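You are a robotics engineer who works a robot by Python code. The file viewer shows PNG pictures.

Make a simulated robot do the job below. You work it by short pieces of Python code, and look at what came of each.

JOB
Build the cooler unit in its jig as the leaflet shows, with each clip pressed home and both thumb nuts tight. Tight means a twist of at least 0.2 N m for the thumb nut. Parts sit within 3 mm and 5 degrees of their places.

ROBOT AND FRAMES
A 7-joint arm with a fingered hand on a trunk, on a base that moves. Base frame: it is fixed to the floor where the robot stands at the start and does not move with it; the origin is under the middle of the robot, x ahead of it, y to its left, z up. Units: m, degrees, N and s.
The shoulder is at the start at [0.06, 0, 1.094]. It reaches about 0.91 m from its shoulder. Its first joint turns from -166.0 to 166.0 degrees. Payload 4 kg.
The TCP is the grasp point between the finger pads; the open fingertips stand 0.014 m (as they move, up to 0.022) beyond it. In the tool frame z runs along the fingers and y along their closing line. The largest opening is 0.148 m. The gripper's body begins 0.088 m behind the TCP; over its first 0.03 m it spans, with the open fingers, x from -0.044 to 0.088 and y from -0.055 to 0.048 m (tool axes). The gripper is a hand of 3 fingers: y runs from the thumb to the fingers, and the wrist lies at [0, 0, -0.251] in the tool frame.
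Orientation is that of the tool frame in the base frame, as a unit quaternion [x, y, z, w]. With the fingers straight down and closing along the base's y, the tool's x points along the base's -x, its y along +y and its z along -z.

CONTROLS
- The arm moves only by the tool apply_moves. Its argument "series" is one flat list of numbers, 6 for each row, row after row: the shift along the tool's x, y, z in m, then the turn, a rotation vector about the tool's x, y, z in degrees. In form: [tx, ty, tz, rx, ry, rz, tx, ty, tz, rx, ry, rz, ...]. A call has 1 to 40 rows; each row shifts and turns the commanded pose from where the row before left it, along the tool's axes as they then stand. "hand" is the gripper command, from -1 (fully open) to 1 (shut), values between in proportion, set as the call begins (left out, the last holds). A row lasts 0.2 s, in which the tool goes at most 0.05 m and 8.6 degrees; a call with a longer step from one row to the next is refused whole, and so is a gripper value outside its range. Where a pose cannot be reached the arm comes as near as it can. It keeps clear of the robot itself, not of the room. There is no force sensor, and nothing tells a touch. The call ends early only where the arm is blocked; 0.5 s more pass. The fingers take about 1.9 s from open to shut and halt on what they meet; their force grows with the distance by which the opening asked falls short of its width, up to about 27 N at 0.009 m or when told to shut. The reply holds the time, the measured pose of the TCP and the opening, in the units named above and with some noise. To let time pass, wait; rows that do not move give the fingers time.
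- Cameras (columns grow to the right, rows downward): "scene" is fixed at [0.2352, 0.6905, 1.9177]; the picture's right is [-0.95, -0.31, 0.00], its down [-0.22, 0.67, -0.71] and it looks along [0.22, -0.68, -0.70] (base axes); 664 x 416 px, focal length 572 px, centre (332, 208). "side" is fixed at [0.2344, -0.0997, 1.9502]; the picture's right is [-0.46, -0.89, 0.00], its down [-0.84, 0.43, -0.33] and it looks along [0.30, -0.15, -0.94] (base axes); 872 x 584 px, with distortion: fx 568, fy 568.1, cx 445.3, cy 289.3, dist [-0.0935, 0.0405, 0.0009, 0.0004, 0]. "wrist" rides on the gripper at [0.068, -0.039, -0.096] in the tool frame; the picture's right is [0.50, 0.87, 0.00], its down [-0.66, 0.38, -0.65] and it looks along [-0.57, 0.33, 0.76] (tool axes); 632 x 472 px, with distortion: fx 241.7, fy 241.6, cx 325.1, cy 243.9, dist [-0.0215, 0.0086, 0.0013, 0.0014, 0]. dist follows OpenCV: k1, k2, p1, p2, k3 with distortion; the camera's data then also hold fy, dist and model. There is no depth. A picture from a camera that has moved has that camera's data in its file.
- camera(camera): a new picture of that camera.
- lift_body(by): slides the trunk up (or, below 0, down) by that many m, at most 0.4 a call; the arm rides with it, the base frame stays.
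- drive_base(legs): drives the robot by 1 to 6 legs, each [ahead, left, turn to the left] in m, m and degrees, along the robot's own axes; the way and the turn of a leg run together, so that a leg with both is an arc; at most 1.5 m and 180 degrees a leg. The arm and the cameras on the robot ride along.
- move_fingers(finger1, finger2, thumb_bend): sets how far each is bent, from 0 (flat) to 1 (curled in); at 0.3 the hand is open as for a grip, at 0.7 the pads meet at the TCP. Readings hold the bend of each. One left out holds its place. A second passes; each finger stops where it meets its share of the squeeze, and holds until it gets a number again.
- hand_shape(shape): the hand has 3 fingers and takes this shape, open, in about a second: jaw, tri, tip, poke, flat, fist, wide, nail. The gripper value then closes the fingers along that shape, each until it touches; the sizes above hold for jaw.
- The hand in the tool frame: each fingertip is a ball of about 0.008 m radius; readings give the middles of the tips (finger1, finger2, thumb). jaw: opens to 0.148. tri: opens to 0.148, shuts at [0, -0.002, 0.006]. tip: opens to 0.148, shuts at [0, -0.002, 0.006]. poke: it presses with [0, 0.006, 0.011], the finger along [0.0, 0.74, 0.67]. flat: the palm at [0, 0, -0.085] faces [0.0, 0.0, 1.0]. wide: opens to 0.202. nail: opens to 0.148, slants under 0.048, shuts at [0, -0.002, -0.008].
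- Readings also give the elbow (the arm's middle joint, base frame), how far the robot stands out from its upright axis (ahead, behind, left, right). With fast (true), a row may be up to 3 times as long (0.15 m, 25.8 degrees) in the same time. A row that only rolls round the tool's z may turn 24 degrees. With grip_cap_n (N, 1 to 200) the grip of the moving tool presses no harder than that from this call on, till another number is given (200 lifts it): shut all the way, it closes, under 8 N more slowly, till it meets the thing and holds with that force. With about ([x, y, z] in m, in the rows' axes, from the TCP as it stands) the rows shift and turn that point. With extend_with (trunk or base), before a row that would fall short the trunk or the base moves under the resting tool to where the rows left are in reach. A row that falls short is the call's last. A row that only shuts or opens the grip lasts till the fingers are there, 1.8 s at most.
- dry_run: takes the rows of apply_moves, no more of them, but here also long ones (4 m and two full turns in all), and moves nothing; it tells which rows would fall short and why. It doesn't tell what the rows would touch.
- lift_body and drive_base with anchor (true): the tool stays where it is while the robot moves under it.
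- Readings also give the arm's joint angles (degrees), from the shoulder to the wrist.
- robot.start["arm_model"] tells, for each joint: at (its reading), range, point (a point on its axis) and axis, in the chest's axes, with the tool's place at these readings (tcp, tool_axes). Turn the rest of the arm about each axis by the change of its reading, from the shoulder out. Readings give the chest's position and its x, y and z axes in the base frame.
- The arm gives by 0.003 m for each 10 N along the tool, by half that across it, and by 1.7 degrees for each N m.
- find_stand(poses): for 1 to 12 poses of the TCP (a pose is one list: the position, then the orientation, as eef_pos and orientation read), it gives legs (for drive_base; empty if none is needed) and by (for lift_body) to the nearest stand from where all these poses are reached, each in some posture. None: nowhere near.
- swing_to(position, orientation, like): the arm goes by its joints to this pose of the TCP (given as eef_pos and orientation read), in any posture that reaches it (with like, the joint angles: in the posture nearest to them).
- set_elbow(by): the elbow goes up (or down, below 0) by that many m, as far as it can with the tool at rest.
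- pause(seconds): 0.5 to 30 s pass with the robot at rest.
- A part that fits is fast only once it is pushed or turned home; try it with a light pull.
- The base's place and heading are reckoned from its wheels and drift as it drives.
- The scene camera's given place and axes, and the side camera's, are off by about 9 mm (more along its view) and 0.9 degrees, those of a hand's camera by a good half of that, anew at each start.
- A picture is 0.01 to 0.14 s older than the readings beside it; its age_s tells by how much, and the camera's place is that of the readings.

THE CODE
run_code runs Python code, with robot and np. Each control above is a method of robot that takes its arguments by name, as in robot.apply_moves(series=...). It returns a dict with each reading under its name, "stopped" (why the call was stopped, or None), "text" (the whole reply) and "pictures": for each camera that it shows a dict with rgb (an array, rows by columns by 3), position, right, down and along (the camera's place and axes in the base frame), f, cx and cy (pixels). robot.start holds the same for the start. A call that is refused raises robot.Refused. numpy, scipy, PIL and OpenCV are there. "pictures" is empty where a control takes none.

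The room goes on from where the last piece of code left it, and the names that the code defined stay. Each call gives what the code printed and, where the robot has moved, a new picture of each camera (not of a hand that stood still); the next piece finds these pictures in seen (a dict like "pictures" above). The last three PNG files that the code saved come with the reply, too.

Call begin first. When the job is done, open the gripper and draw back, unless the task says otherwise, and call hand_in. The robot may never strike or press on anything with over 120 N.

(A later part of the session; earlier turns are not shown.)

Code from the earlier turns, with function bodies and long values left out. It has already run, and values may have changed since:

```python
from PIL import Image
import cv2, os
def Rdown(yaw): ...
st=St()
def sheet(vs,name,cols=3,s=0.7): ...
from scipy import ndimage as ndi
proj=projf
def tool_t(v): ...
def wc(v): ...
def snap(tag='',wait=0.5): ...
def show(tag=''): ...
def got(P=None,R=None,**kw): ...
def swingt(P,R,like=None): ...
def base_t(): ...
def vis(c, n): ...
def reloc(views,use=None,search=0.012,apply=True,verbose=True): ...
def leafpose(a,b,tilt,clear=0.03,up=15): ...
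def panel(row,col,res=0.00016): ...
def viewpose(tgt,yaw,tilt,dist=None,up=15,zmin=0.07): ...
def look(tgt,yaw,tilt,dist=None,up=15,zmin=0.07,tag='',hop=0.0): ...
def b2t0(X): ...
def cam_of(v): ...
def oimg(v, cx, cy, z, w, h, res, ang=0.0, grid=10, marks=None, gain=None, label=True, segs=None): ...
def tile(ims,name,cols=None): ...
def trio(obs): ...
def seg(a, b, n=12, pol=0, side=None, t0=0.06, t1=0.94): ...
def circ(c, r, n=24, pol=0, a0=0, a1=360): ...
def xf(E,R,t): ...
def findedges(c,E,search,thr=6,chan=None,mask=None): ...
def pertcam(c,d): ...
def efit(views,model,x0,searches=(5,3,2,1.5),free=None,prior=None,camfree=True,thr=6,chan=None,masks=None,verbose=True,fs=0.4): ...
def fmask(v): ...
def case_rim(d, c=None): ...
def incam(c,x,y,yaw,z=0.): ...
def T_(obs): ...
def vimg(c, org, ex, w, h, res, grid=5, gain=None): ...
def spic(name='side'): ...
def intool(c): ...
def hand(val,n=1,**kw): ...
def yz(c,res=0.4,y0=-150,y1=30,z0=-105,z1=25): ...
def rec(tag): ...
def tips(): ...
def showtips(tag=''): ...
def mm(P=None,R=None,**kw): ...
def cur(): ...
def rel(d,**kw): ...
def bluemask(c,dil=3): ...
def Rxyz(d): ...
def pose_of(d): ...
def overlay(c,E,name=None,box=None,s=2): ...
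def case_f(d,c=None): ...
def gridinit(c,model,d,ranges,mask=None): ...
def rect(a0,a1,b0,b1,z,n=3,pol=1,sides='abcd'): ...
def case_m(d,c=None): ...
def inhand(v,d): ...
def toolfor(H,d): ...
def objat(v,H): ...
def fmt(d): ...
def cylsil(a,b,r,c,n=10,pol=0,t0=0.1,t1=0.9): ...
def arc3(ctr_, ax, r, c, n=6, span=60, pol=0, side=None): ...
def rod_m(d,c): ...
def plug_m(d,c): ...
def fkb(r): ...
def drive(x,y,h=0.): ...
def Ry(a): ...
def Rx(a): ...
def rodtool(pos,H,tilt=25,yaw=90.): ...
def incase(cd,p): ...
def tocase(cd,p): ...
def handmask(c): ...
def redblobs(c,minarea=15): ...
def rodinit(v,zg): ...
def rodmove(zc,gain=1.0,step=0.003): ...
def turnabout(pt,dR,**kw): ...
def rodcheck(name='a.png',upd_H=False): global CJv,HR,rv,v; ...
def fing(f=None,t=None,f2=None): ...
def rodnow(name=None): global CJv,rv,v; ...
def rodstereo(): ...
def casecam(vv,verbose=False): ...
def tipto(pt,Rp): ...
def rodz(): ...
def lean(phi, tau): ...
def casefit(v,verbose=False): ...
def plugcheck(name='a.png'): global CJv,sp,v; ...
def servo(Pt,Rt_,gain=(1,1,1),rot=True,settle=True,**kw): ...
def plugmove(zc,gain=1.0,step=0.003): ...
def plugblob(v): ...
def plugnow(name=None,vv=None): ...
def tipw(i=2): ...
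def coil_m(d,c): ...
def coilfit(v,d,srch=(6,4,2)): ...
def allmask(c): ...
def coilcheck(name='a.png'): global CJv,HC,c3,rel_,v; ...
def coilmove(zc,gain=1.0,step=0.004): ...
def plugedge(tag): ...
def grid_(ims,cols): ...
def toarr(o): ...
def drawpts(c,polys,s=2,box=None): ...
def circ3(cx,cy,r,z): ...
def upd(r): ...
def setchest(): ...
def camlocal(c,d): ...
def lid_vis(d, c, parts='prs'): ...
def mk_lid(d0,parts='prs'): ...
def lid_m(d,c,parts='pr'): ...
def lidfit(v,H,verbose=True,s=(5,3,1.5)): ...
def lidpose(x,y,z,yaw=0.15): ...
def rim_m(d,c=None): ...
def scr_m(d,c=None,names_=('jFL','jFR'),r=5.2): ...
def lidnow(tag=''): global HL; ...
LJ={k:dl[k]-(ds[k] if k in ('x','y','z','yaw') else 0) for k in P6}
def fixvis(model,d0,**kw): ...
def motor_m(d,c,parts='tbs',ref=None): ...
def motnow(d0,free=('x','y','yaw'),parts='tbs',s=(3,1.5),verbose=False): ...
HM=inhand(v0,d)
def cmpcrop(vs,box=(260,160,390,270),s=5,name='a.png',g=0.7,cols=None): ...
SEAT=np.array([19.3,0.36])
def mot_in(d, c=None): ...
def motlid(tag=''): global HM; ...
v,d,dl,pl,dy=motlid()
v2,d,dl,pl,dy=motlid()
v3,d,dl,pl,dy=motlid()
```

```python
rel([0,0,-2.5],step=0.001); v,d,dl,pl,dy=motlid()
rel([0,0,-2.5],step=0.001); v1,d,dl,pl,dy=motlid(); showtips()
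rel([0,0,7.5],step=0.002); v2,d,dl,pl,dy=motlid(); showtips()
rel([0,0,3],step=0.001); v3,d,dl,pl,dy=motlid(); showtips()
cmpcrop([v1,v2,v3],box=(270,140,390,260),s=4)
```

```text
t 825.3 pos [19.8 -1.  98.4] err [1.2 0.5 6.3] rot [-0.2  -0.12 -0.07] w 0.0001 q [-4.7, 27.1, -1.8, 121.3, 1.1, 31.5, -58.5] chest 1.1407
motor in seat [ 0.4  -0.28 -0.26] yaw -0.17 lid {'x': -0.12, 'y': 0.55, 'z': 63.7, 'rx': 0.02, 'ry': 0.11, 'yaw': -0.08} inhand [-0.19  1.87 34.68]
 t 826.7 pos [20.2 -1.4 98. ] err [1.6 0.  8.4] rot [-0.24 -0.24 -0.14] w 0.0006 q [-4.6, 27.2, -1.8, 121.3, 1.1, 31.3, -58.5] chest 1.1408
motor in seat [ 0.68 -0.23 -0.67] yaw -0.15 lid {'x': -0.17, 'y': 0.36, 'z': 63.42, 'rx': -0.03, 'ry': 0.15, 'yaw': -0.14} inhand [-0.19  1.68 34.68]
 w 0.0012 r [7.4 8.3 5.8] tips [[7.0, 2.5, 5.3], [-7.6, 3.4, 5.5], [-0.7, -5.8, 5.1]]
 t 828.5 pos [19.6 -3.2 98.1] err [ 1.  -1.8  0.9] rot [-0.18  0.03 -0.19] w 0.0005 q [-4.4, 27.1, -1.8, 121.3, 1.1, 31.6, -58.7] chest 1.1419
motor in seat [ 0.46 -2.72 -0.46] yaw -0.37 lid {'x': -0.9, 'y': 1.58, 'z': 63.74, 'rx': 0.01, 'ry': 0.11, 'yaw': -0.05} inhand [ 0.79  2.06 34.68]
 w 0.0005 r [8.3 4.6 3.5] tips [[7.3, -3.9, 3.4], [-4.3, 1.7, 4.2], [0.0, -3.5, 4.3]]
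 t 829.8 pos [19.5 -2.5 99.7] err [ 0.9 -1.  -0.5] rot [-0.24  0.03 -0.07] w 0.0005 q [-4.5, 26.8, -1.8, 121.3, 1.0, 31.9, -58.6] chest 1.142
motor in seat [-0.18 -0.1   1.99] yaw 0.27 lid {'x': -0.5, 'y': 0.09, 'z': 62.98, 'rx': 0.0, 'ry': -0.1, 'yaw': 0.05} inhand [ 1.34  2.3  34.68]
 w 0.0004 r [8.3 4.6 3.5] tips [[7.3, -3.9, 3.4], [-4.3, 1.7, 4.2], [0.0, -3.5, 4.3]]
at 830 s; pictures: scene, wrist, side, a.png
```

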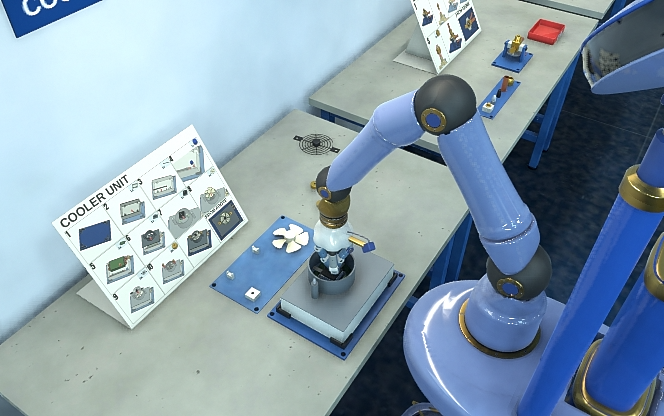

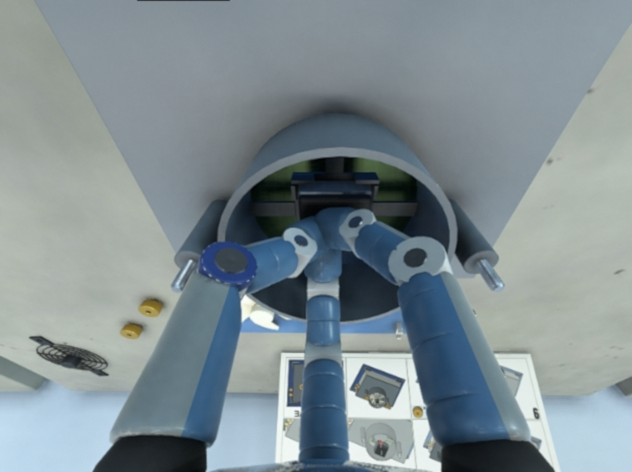

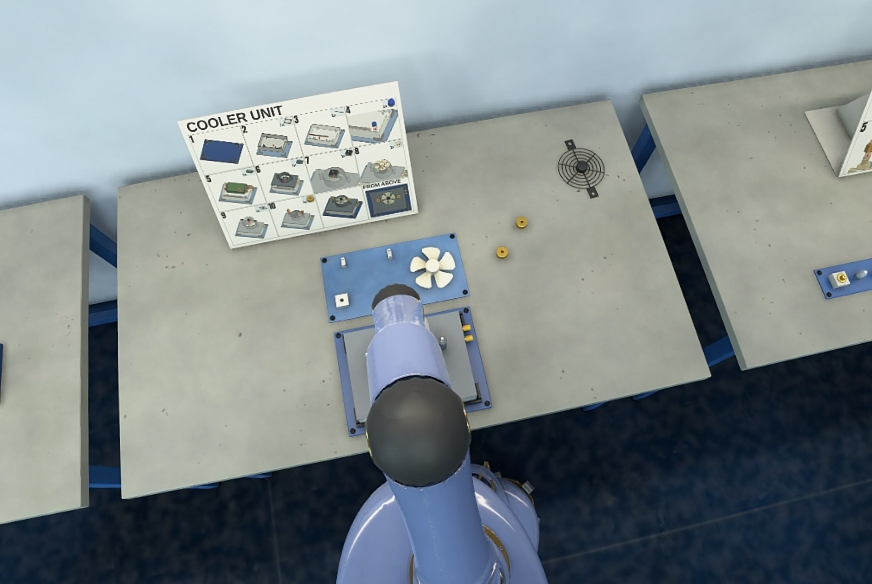

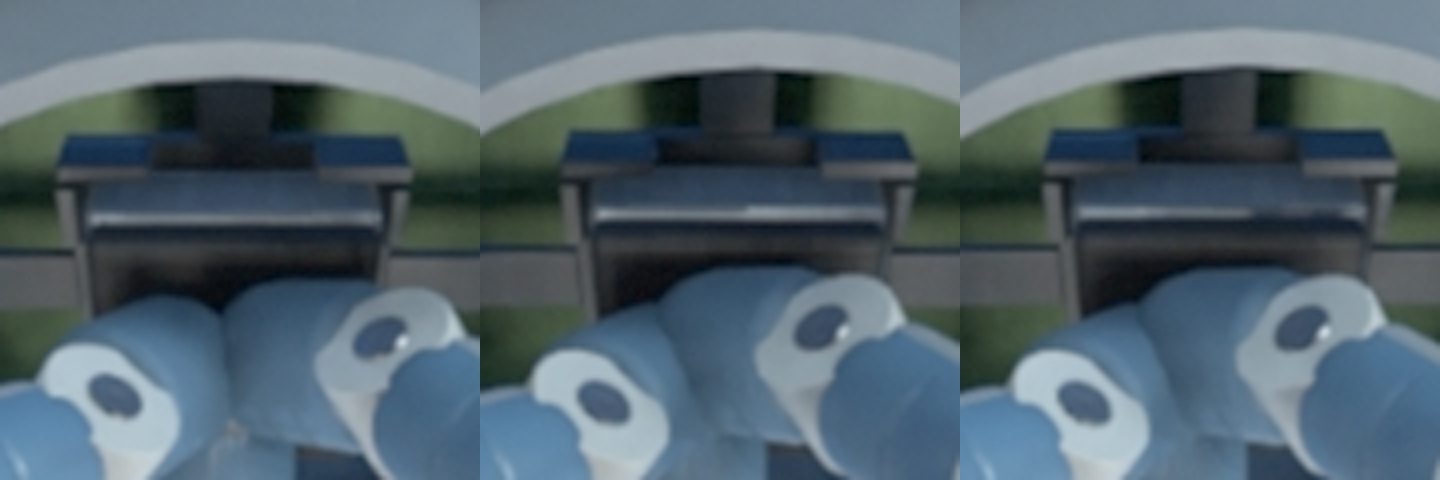

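```python
hand(0.72,n=2,grip_cap_n=8); showtips()
def lidmot(tag='',parts='tbs'):
    v=snap(tag)
    dl=efit([v['id']],mk_lid(LJ,'pr'),dict(LJ),searches=(4,2,1.5),camfree=False,verbose=False,prior=dict(rx=0.15,ry=0.15))
    Ro,to=pose_of(dl); p0=Ro@np.array([20.05,0,0])+to
    d0=dict(x=p0[0],y=p0[1],z=p0[2],rx=dl['rx'],ry=dl['ry'],yaw=dl['yaw'])
    d=efit([v['id']],lambda d,c:motor_m(d,c,parts,ref=d0),dict(d0),searches=(3,1.5),free=['x','y','yaw'],camfree=False,verbose=False)
    pl=Ro.T@(np.array([d['x'],d['y'],d['z']])-p0)
    print('motor in seat',pl.round(2),'yaw',round(d['yaw']-dl['yaw'],2),'lid',fmt(dl),'tcp',(tool_t(v)[0]*1000).round(1))
    return v,d,dl
rel([0,1.8,0])
v,d,dl=lidmot()
overlay(v['id'],np.vstack([motor_m(d,wc(v)),lid_m(dl,wc(v))]),'a.png',box=(230,120,430,290),s=6)
```

```text
w 0.0209 r [18.4 17.6 18.1] tips [[15.9, 9.2, 6.2], [-15.3, 8.6, 6.1], [-0.2, -18.1, 5.5]]
 t 832.2 pos [ 19.2   0.9 100.8] err [0.6 0.6 0.7] rot [-0.19  0.02 -0.15] w 0.0209 q [-4.8, 26.7, -1.7, 121.3, 1.1, 32.0, -58.2] chest 1.1411
motor in seat [0.17 0.05 0.  ] yaw -0.1 lid {'x': -0.62, 'y': 1.46, 'z': 63.54, 'rx': 0.01, 'ry': 0.17, 'yaw': -0.14} tcp [ 18.8   0.8 100.5]
at 833 s; pictures: scene, wrist, side, a.png
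```

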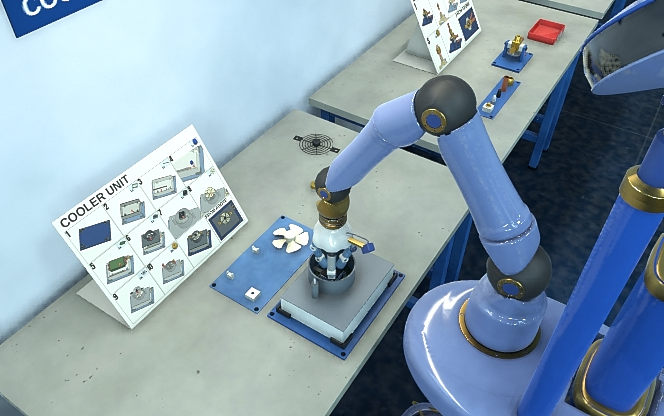

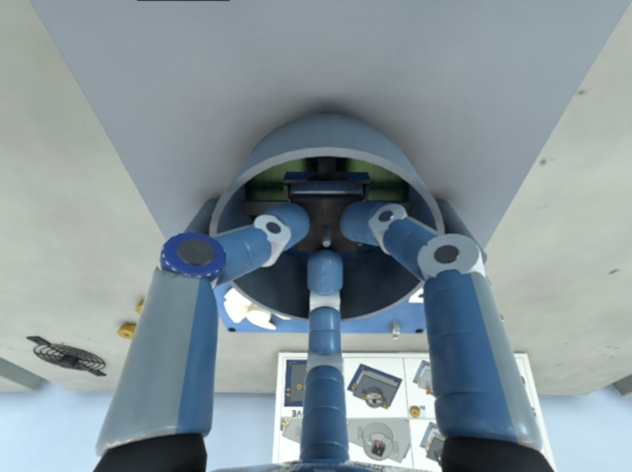

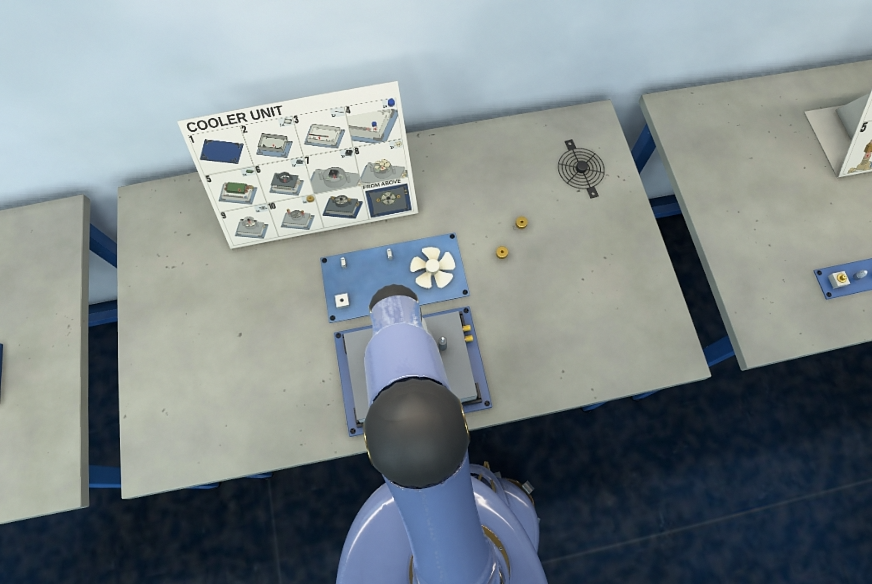

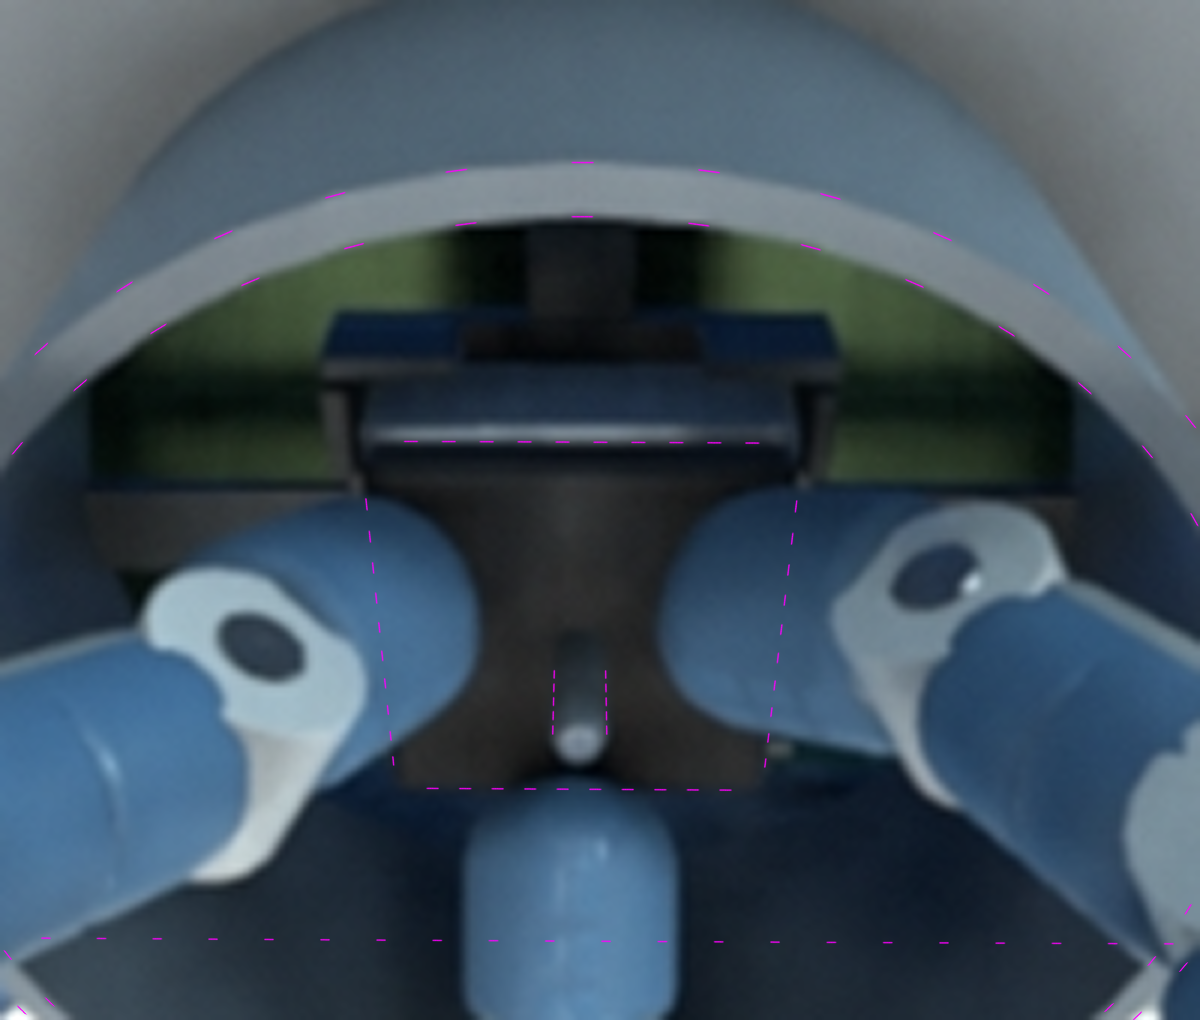

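```python
rel([0.5,0.5,-1.8],step=0.001)
hand(1.0,n=2,grip_cap_n=7); showtips()
va=snap('motor regrip')
rel([0,0,4.5],step=0.001); showtips()
vb=snap('motor pulled')
for v_ in (va,vb):
    dl=efit([v_['id']],mk_lid(LJ,'pr'),dict(LJ),searches=(5,3,1.5),camfree=False,verbose=False,prior=dict(rx=0.3,ry=0.3))
    print(fmt(dl),(tool_t(v_)[0]*1000).round(1))
cmpcrop([va,vb],box=(260,140,400,260),s=5)
```

```text
t 833.4 pos [19.6  1.3 99.6] err [0.5 0.5 1.3] rot [-0.17  0.02 -0.08] w 0.0209 q [-4.8, 26.9, -1.6, 121.3, 1.1, 31.8, -58.2] chest 1.1411
 w 0.0 r [8.2 9.  7.4] tips [[6.9, 4.4, 6.7], [-8.1, 4.0, 5.2], [-0.6, -7.4, 5.5]]
 t 836.7 pos [ 20.    1.9 101.8] err [ 0.9  1.1 -1. ] rot [-0.15  0.06 -0.02] w 0.0 q [-4.9, 26.7, -1.6, 121.1, 1.0, 32.2, -58.1] chest 1.1411
 w 0.0 r [8.2 9.  7.3] tips [[6.9, 4.4, 6.7], [-8.1, 4.0, 5.2], [0.3, -7.3, 6.6]]
{'x': -0.34, 'y': 1.57, 'z': 63.61, 'rx': 0.02, 'ry': 0.16, 'yaw': -0.11} [19.2  1.2 99.2]
{'x': 0.14, 'y': 1.59, 'z': 64.41, 'rx': -0.03, 'ry': -0.13, 'yaw': -0.03} [ 19.6   1.6 101.6]
at 837 s; pictures: scene, wrist, side, a.png
```

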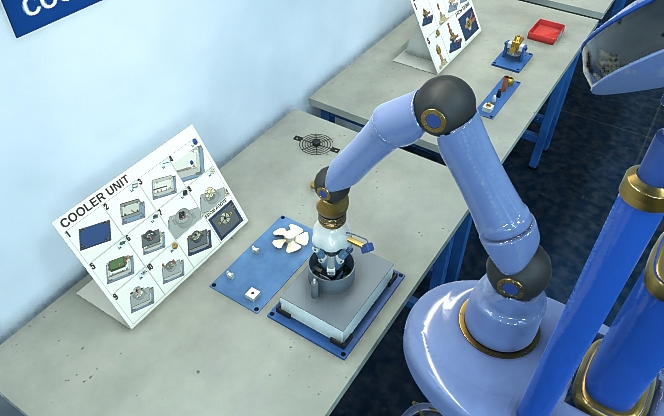

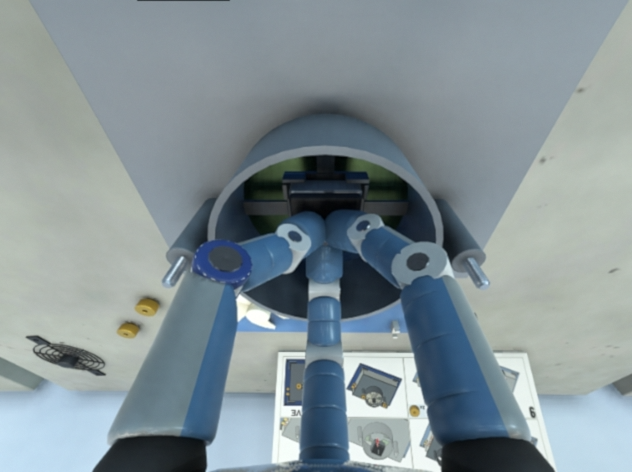

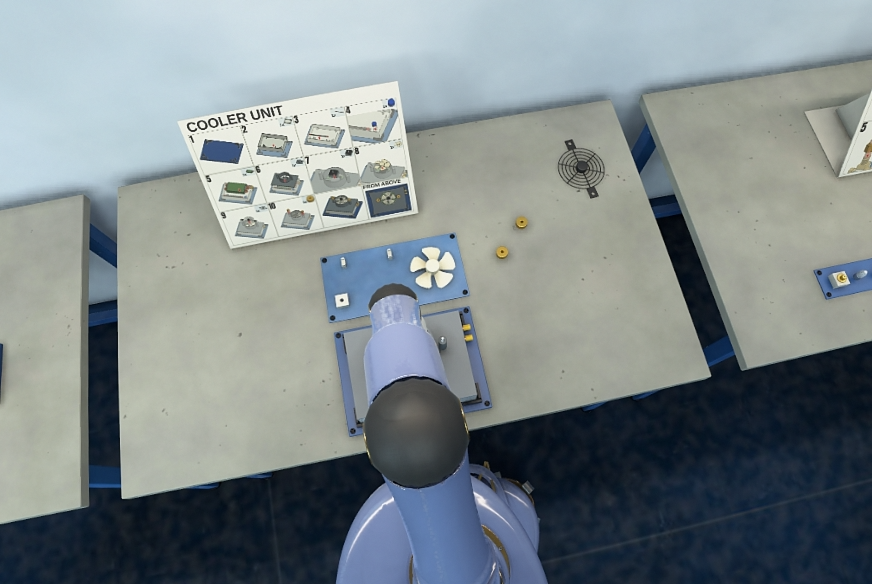

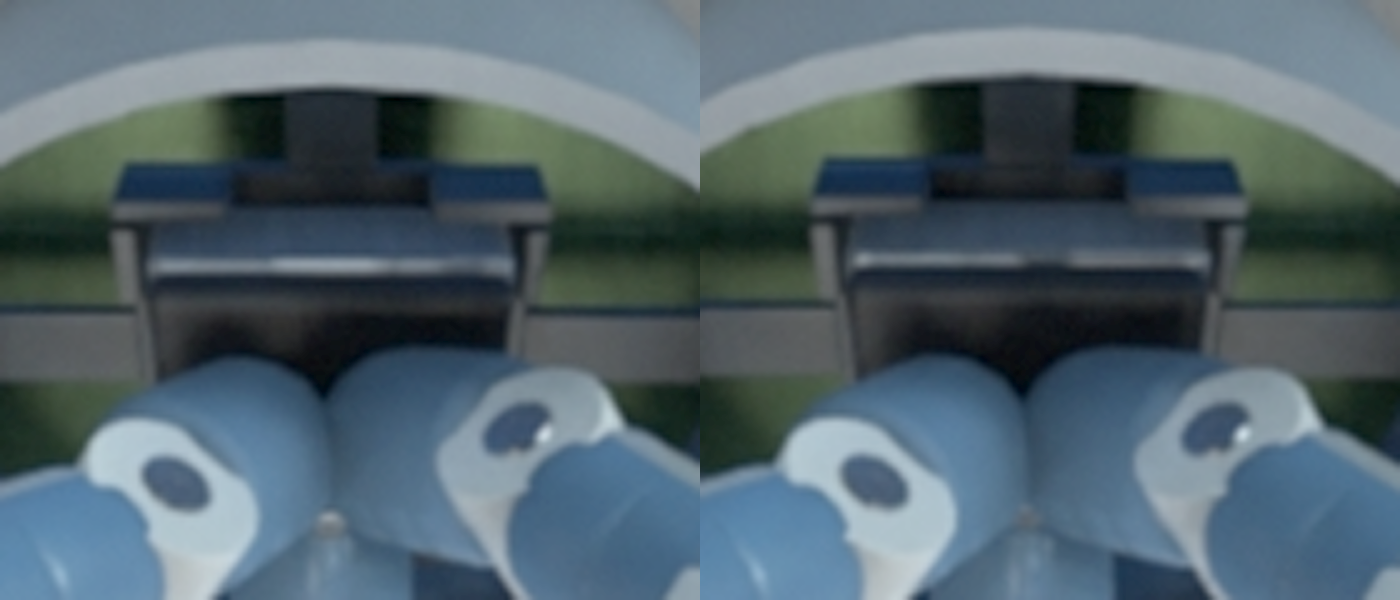

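```python
rel([-0.6,-0.5,-2.7],step=0.001)
hand(0.7,n=2,grip_cap_n=8); showtips()
rel([0,0,55],step=0.015)
v,d,dl=lidmot()
mm([100,-40,165],Rdown(-30))
hand(-0.2,grip_cap_n=200)
mm([205,-72,120],Rdown(-30))
mm([205,-72,62],Rdown(-30)); f1=snap('fan')
mm([205,-72,62],Rdown(-100)); f2=snap('fan')
sheet([f1,f2],'a.png',cols=2,s=1.0)
```

```text
t 838.1 pos [ 20.    0.9 100.4] err [1.5 0.6 0.2] rot [-0.13 -0.04 -0.08] w 0.0 q [-4.7, 26.8, -1.6, 121.2, 1.1, 31.9, -58.3] chest 1.1412
 w 0.023 r [19.2 18.7 18.6] tips [[17.0, 8.9, 6.5], [-15.7, 10.2, 6.9], [-0.2, -18.6, 7.2]]
 t 840.6 pos [ 18.8   1.2 157.5] err [0.3 0.9 2.3] rot [-0.17 -0.09 -0.1 ] w 0.0231 q [-4.8, 19.3, -1.6, 119.7, 0.5, 40.9, -57.7] chest 1.1411
motor in seat [ 0.2  -0.14  0.  ] yaw 0.12 lid {'x': 0.18, 'y': 1.04, 'z': 64.1, 'rx': -0.03, 'ry': 0.11, 'yaw': -0.17} tcp [ 18.3   0.9 156.7]
 t 842.2 pos [100.6 -39.1 165.3] err [0.6 0.9 0.3] rot [-0.17  0.23 -0.06] w 0.0231 q [-0.8, 29.7, -3.7, 100.6, 2.2, 50.0, -64.5] chest 1.1416
 t 844.6 pos [205.  -71.1 120.6] err [-0.   0.9  0.6] rot [-0.16  0.32 -0.05] w 0.088 q [3.0, 50.1, -2.9, 71.7, 2.4, 58.5, -66.8] chest 1.1416
 t 845.4 pos [204.4 -71.1  61.2] err [-0.6  0.9 -0.8] rot [-0.17  0.19  0.  ] w 0.088 q [3.3, 55.4, -2.4, 72.9, 2.3, 51.9, -66.8] chest 1.1416
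 t 848.6 pos [205.7 -72.   62.8] err [ 0.7 -0.   0.8] rot [ 0.02  0.2  -0.13] w 0.088 q [-5.8, 56.9, -18.5, 72.4, 19.2, 53.9, -6.8] chest 1.1431
at 849 s; pictures: scene, wrist, side, a.png
```

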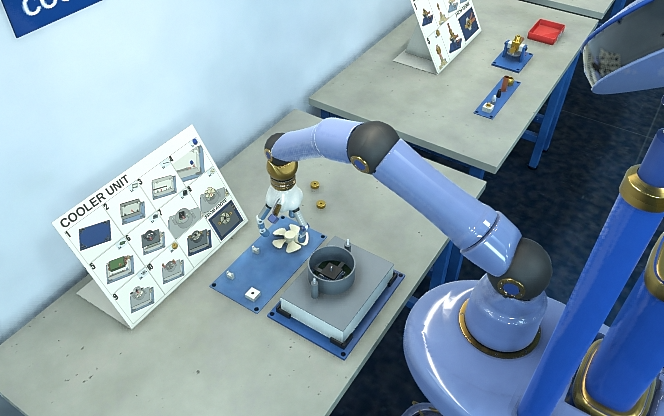

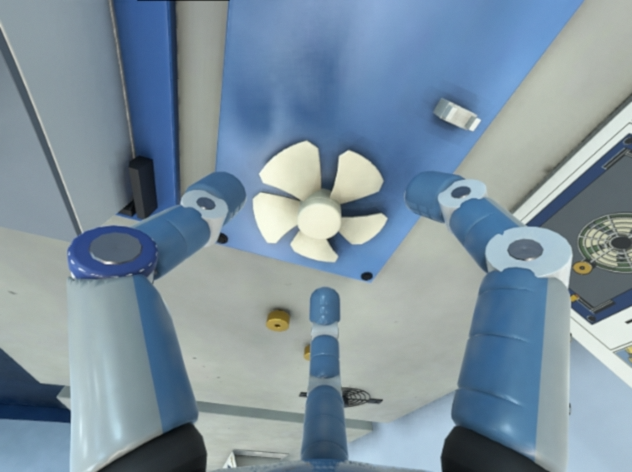

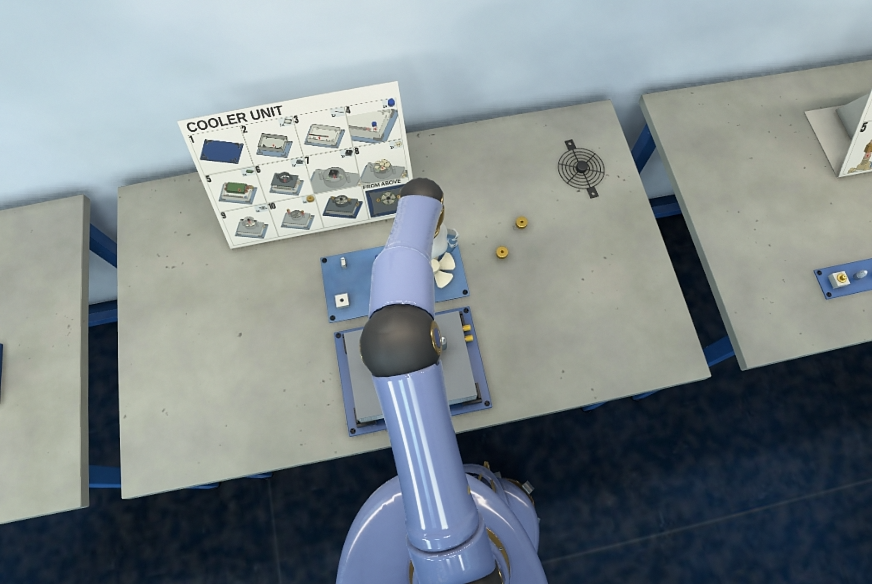

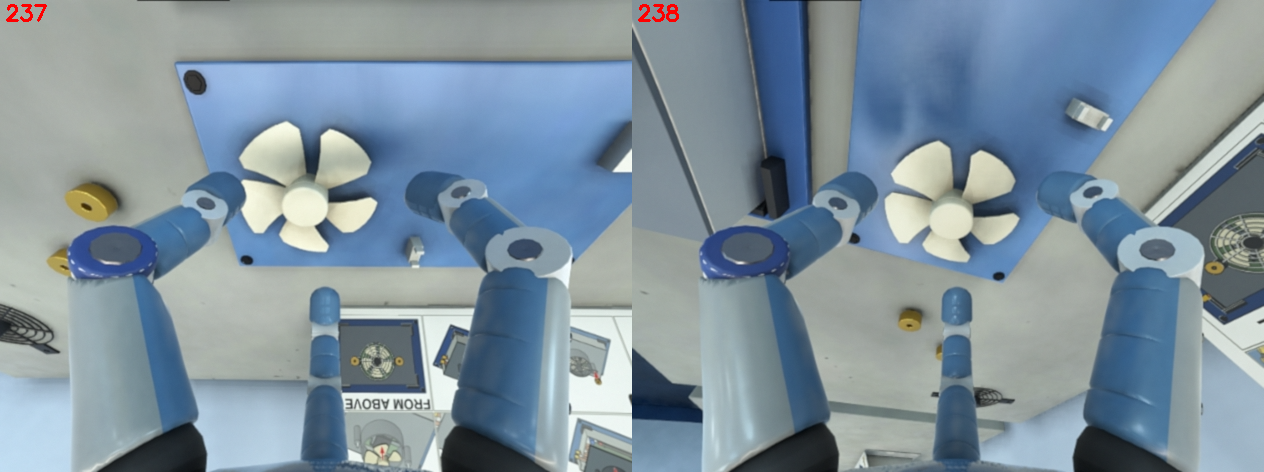

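```python
ims=[oimg(i,205,-83,30,60,60,0.135,grid=10,gain=(60,255)) for i in (237,238,214,211,213,32)]
tile(ims,'a.png',cols=3)
ims=[]
for i in (237,238,32,211):
    c=wc(i); u=np.array(proj(c,np.array([0.205,-0.083,0.02]))).ravel()
    x0,y0=int(u[0])-85,int(u[1])-65
    cr=c['rgb'][max(y0,0):max(y0,0)+130,max(x0,0):max(x0,0)+170][::-1,::-1]
    cr=(((cr/255.)**1.8)*255).astype(np.uint8)
    ims.append(cv2.resize(cr,(680,520),interpolation=cv2.INTER_CUBIC))
Image.fromarray(grid_(ims,2)).save('b.png')
```

```text
at 849 s; pictures: a.png, b.png
```

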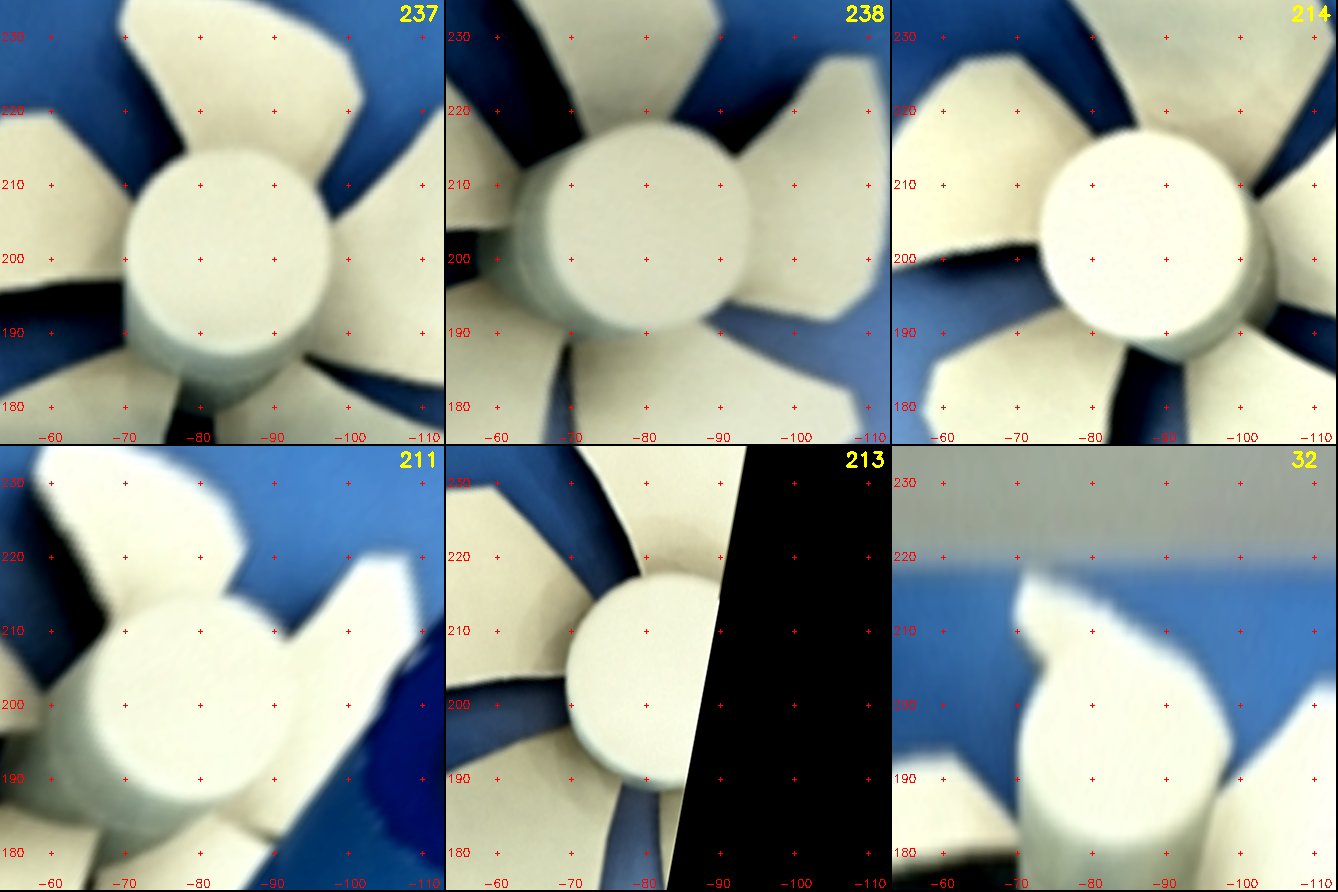

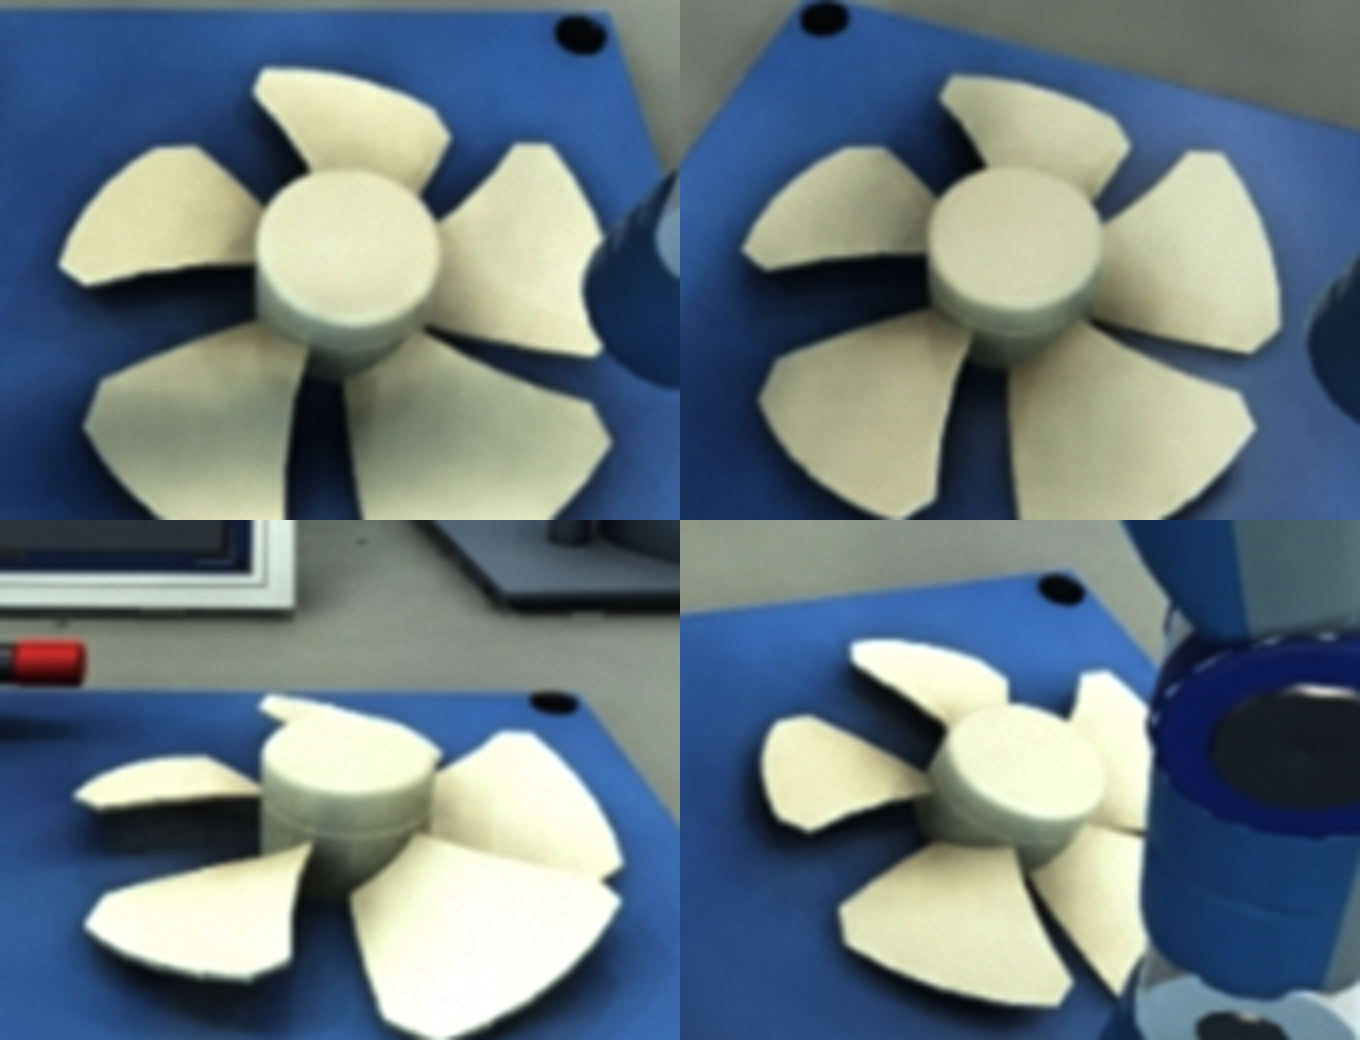

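```python
def hub_m(d,c=None):
    return xf(circ([0,0,0],d['r'],n=40,pol=0),*pose_of(d))
print(trio([(237,201.3,-83.8,30),(238,204.6,-80.3,30),(214,203.3,-87,30),(211,201,-79,30)]))
FH=efit([237,238,214,211],hub_m,dict(x=203.6,y=-84,z=25.5,rx=0,ry=0,yaw=0,r=14.0),searches=(2.5,1.5),free=['x','y','z','r'])
ims=[oimg(i,204,-84,z_,110,110,0.165,grid=10,gain=(60,255)) for z_ in (16,) for i in (237,238,214,213)]
tile(ims,'a.png',cols=2)
```

```text
(array([205.5, -84.5,  23.6]), [array([-0. ,  0.2]), array([-0.5, -0.4]), array([-0.5,  0.3]), array([-0.1, -0.1])])
{'x': (205.54, 0.37), 'y': (-84.57, 0.32), 'z': (23.53, 0.6), 'r': (14.75, 0.07)} [(237, 40, 0.17), (238, 39, 0.16), (214, 40, 0.09), (211, 29, 0.19)]
at 849 s; pictures: a.png
```

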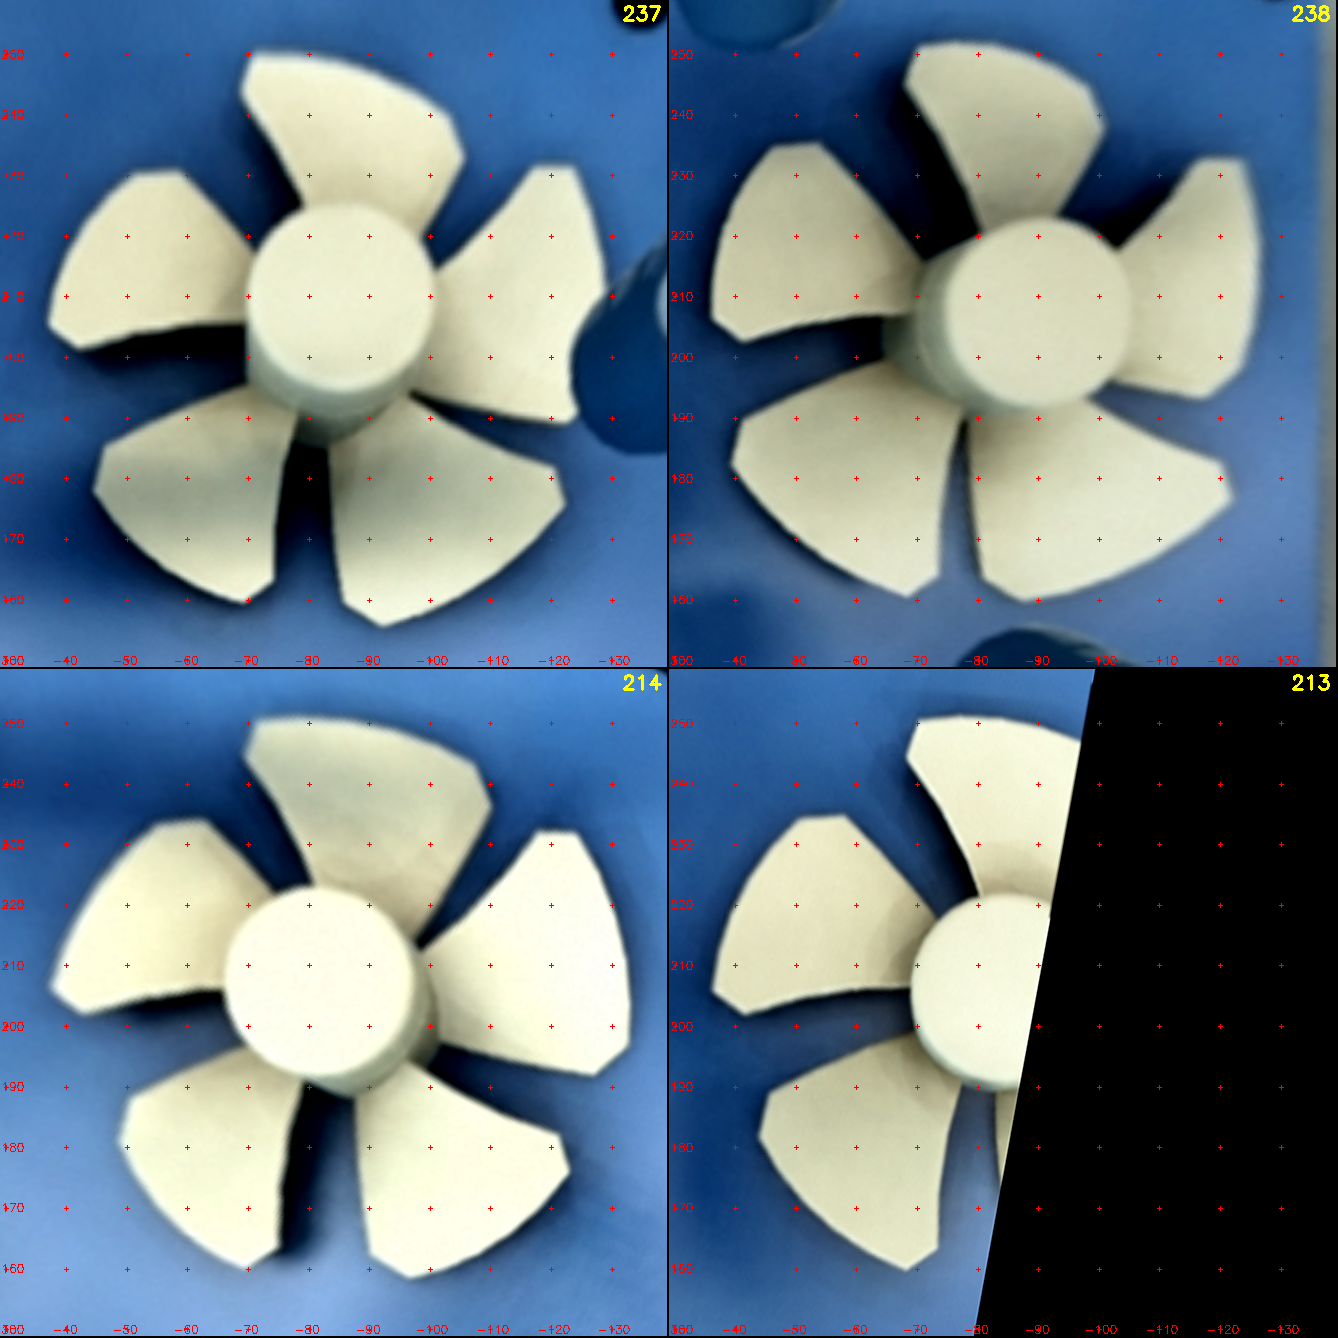

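```python
mm([205,-84,110],Rdown(-30))
upd(robot.hand_shape(shape='nail'))
vs=[]
for val in (0.2,0.45,0.6,0.8):
    hand(val,n=3); showtips(str(val)); print(st.r['bend']); vs.append(snap('nail %.2f'%val))
cmpcrop(vs,box=(190,150,460,340),s=2.5,g=0.9,cols=2)
```

```text
t 851.9 pos [206.5 -83.6 110.9] err [1.5 0.4 0.9] rot [ 0.05 -0.09 -0.18] w 0.088 q [4.5, 51.1, -2.7, 71.6, 2.6, 57.2, -68.1] chest 1.1431
0.2 w 0.0567 r [36.6 37.2 37.4] tips [[31.9, 17.9, -2.3], [-32.1, 18.8, -2.0], [-0.3, -37.4, -1.7]]
[0.56, 0.56, 0.48]
0.45 w 0.0398 r [27.7 27.6 28.7] tips [[23.8, 14.1, -8.3], [-24.0, 13.7, -7.9], [-0.6, -28.7, -8.7]]
[0.64, 0.63, 0.52]
0.6 w 0.0292 r [21.3 23.  22.7] tips [[18.6, 10.3, -7.9], [-20.1, 11.2, -8.3], [0.2, -22.7, -7.2]]
[0.67, 0.67, 0.55]
0.8 w 0.0143 r [14.7 15.5 15.7] tips [[12.7, 7.5, -7.6], [-13.5, 7.7, -7.4], [0.2, -15.7, -7.7]]
[0.72, 0.71, 0.59]
at 862 s; pictures: scene, wrist, side, a.png
```

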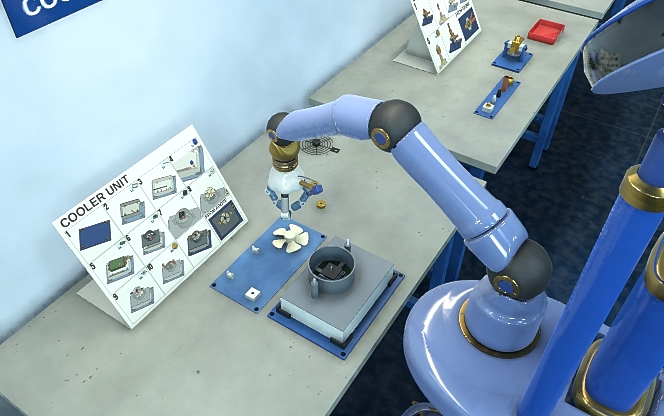

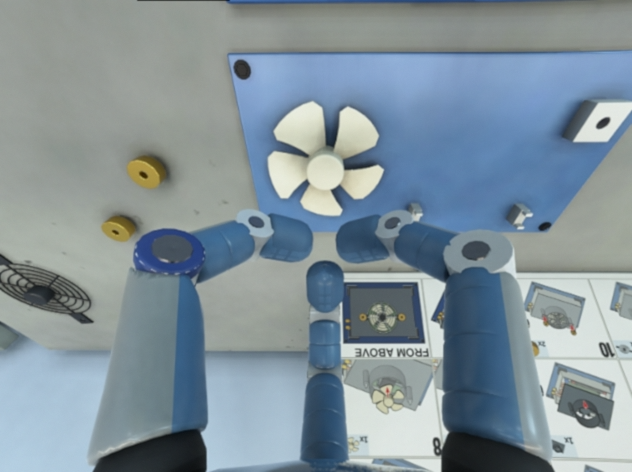

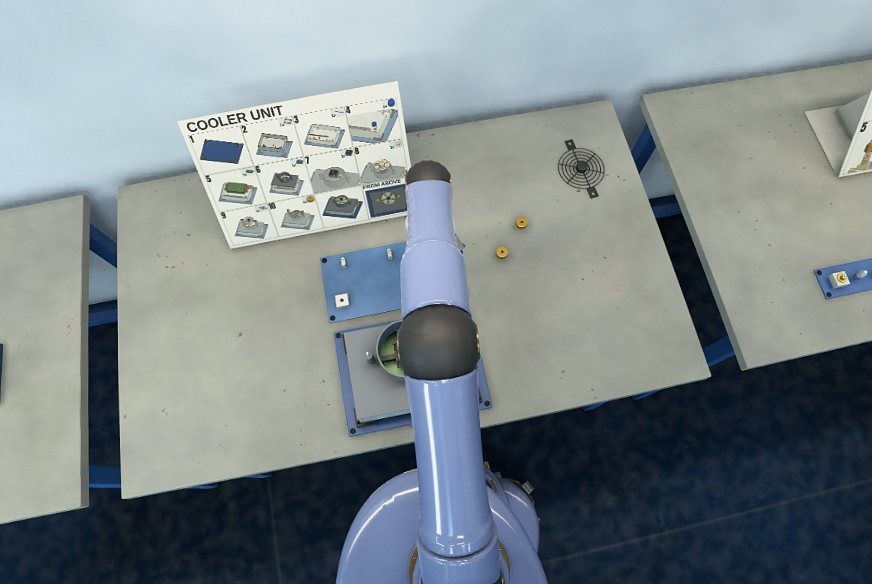

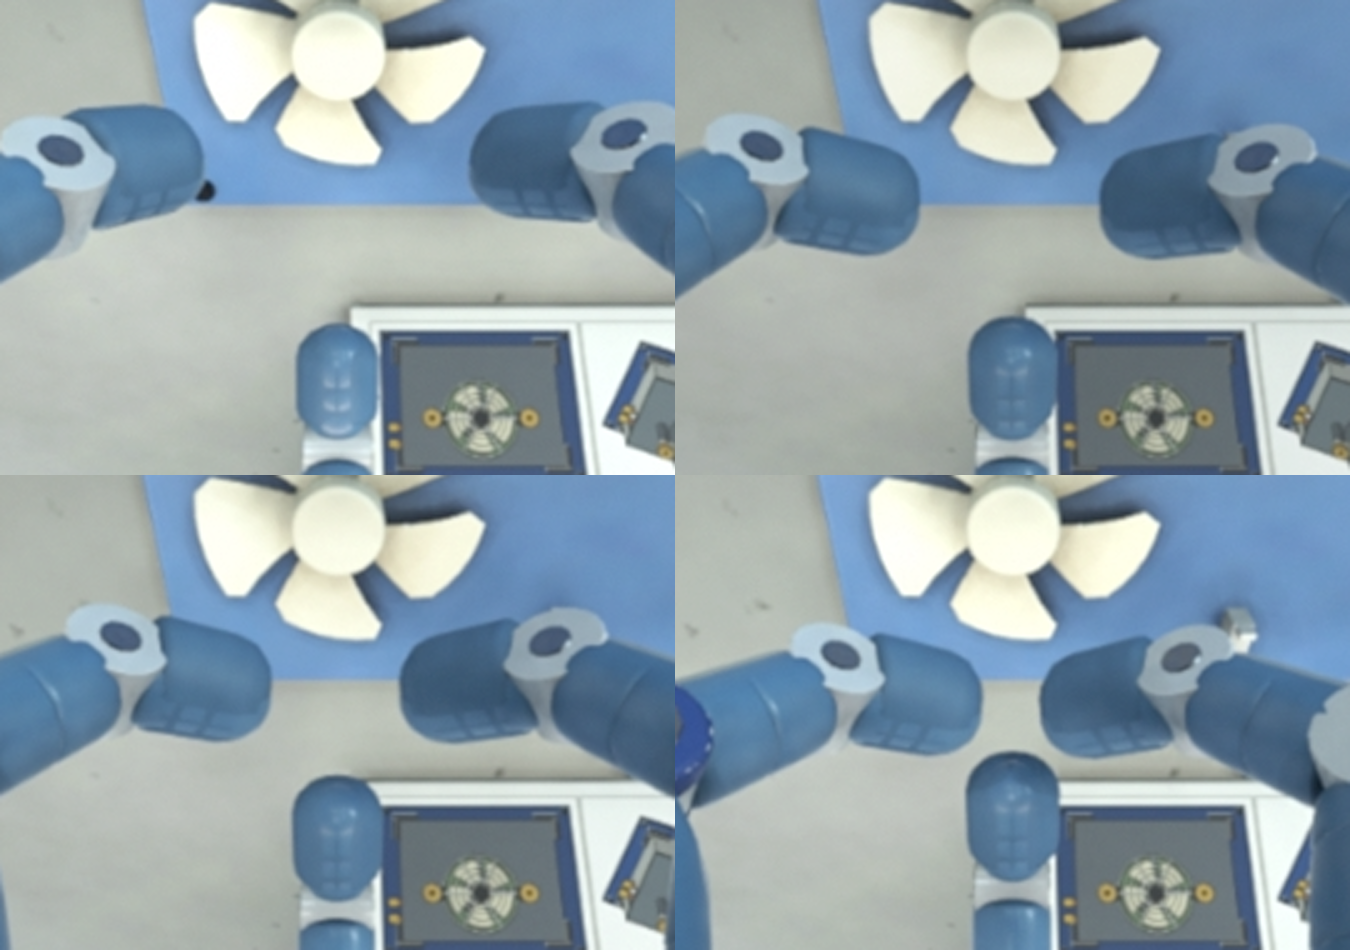

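```python
upd(robot.hand_shape(shape='jaw'))
pn=panel(0,3).astype(float)
Image.fromarray(cv2.resize(pn.astype(np.uint8)[140:400,170:510],None,fx=4,fy=4,interpolation=cv2.INTER_CUBIC)).save('a.png')
# nut centroids give scale and centre
hsv=cv2.cvtColor(pn.astype(np.uint8),cv2.COLOR_RGB2HSV)
m=(hsv[...,1]>90)&(hsv[...,0]>10)&(hsv[...,0]<35)
lab,n=ndi.label(ndi.binary_fill_holes(m)); cs_=[(ndi.center_of_mass(lab==i),(lab==i).sum()) for i in range(1,n+1) if (lab==i).sum()>900]
print(cs_)
(c1,_),(c2,_)=sorted(cs_,key=lambda t:t[0][1])[:2]
cen=(np.array(c1)+np.array(c2))/2; sc_=np.linalg.norm(np.array(c1)-np.array(c2))/140; tilt_=np.degrees(np.arctan2(-(c2[0]-c1[0]),c2[1]-c1[1]))
print(cen,sc_,tilt_)
an=np.radians(np.arange(360))
for rr in [(24,30),(30,36),(36,42)]:
    prof=np.mean([ndi.map_coordinates(pn[...,0],[cen[0]-r_*sc_*np.sin(an),cen[1]+r_*sc_*np.cos(an)],order=1) for r_ in np.arange(*rr,0.5)],0)
    ph=np.degrees(np.angle(-(prof*np.exp(5j*an)).sum()))/5
    print(rr,'leaflet gap az',round((ph-tilt_-90)%72,1))
for i in (237,238,214,213):
    c=wc(i); o=[]
    for rr in [(24,30),(30,36),(36,42)]:
        pr=[]
        for r_ in np.arange(*rr,0.5):
            X_=np.c_[205.5+r_*np.cos(an),-84.55+r_*np.sin(an),10.5+0*an]/1e3; u=proj(c,X_)
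            pr.append(ndi.map_coordinates(c['rgb'][...,0].astype(float),[u[:,1],u[:,0]],order=1,mode='nearest'))
        prof=np.mean(pr,0); o.append(round((np.degrees(np.angle(-(prof*np.exp(5j*an)).sum()))/5)%72,1))
    print(i,o)
```

```text
[((np.float64(273.82400461627236), np.float64(203.44258511252164)), np.int64(1733)), ((np.float64(272.9680050188206), np.float64(477.7772898368883)), np.int64(1594))]
[273.396  340.6099] 1.9595431442713975 0.17877798246245824
(24, 30) leaflet gap az 26.0
(30, 36) leaflet gap az 27.7
(36, 42) leaflet gap az 29.6
237 [np.float64(26.3), np.float64(27.2), np.float64(29.4)]
238 [np.float64(27.5), np.float64(27.9), np.float64(29.5)]
214 [np.float64(26.4), np.float64(27.4), np.float64(29.1)]
213 [np.float64(24.8), np.float64(27.5), np.float64(32.0)]
at 862 s; pictures: scene, wrist, side, a.png
```

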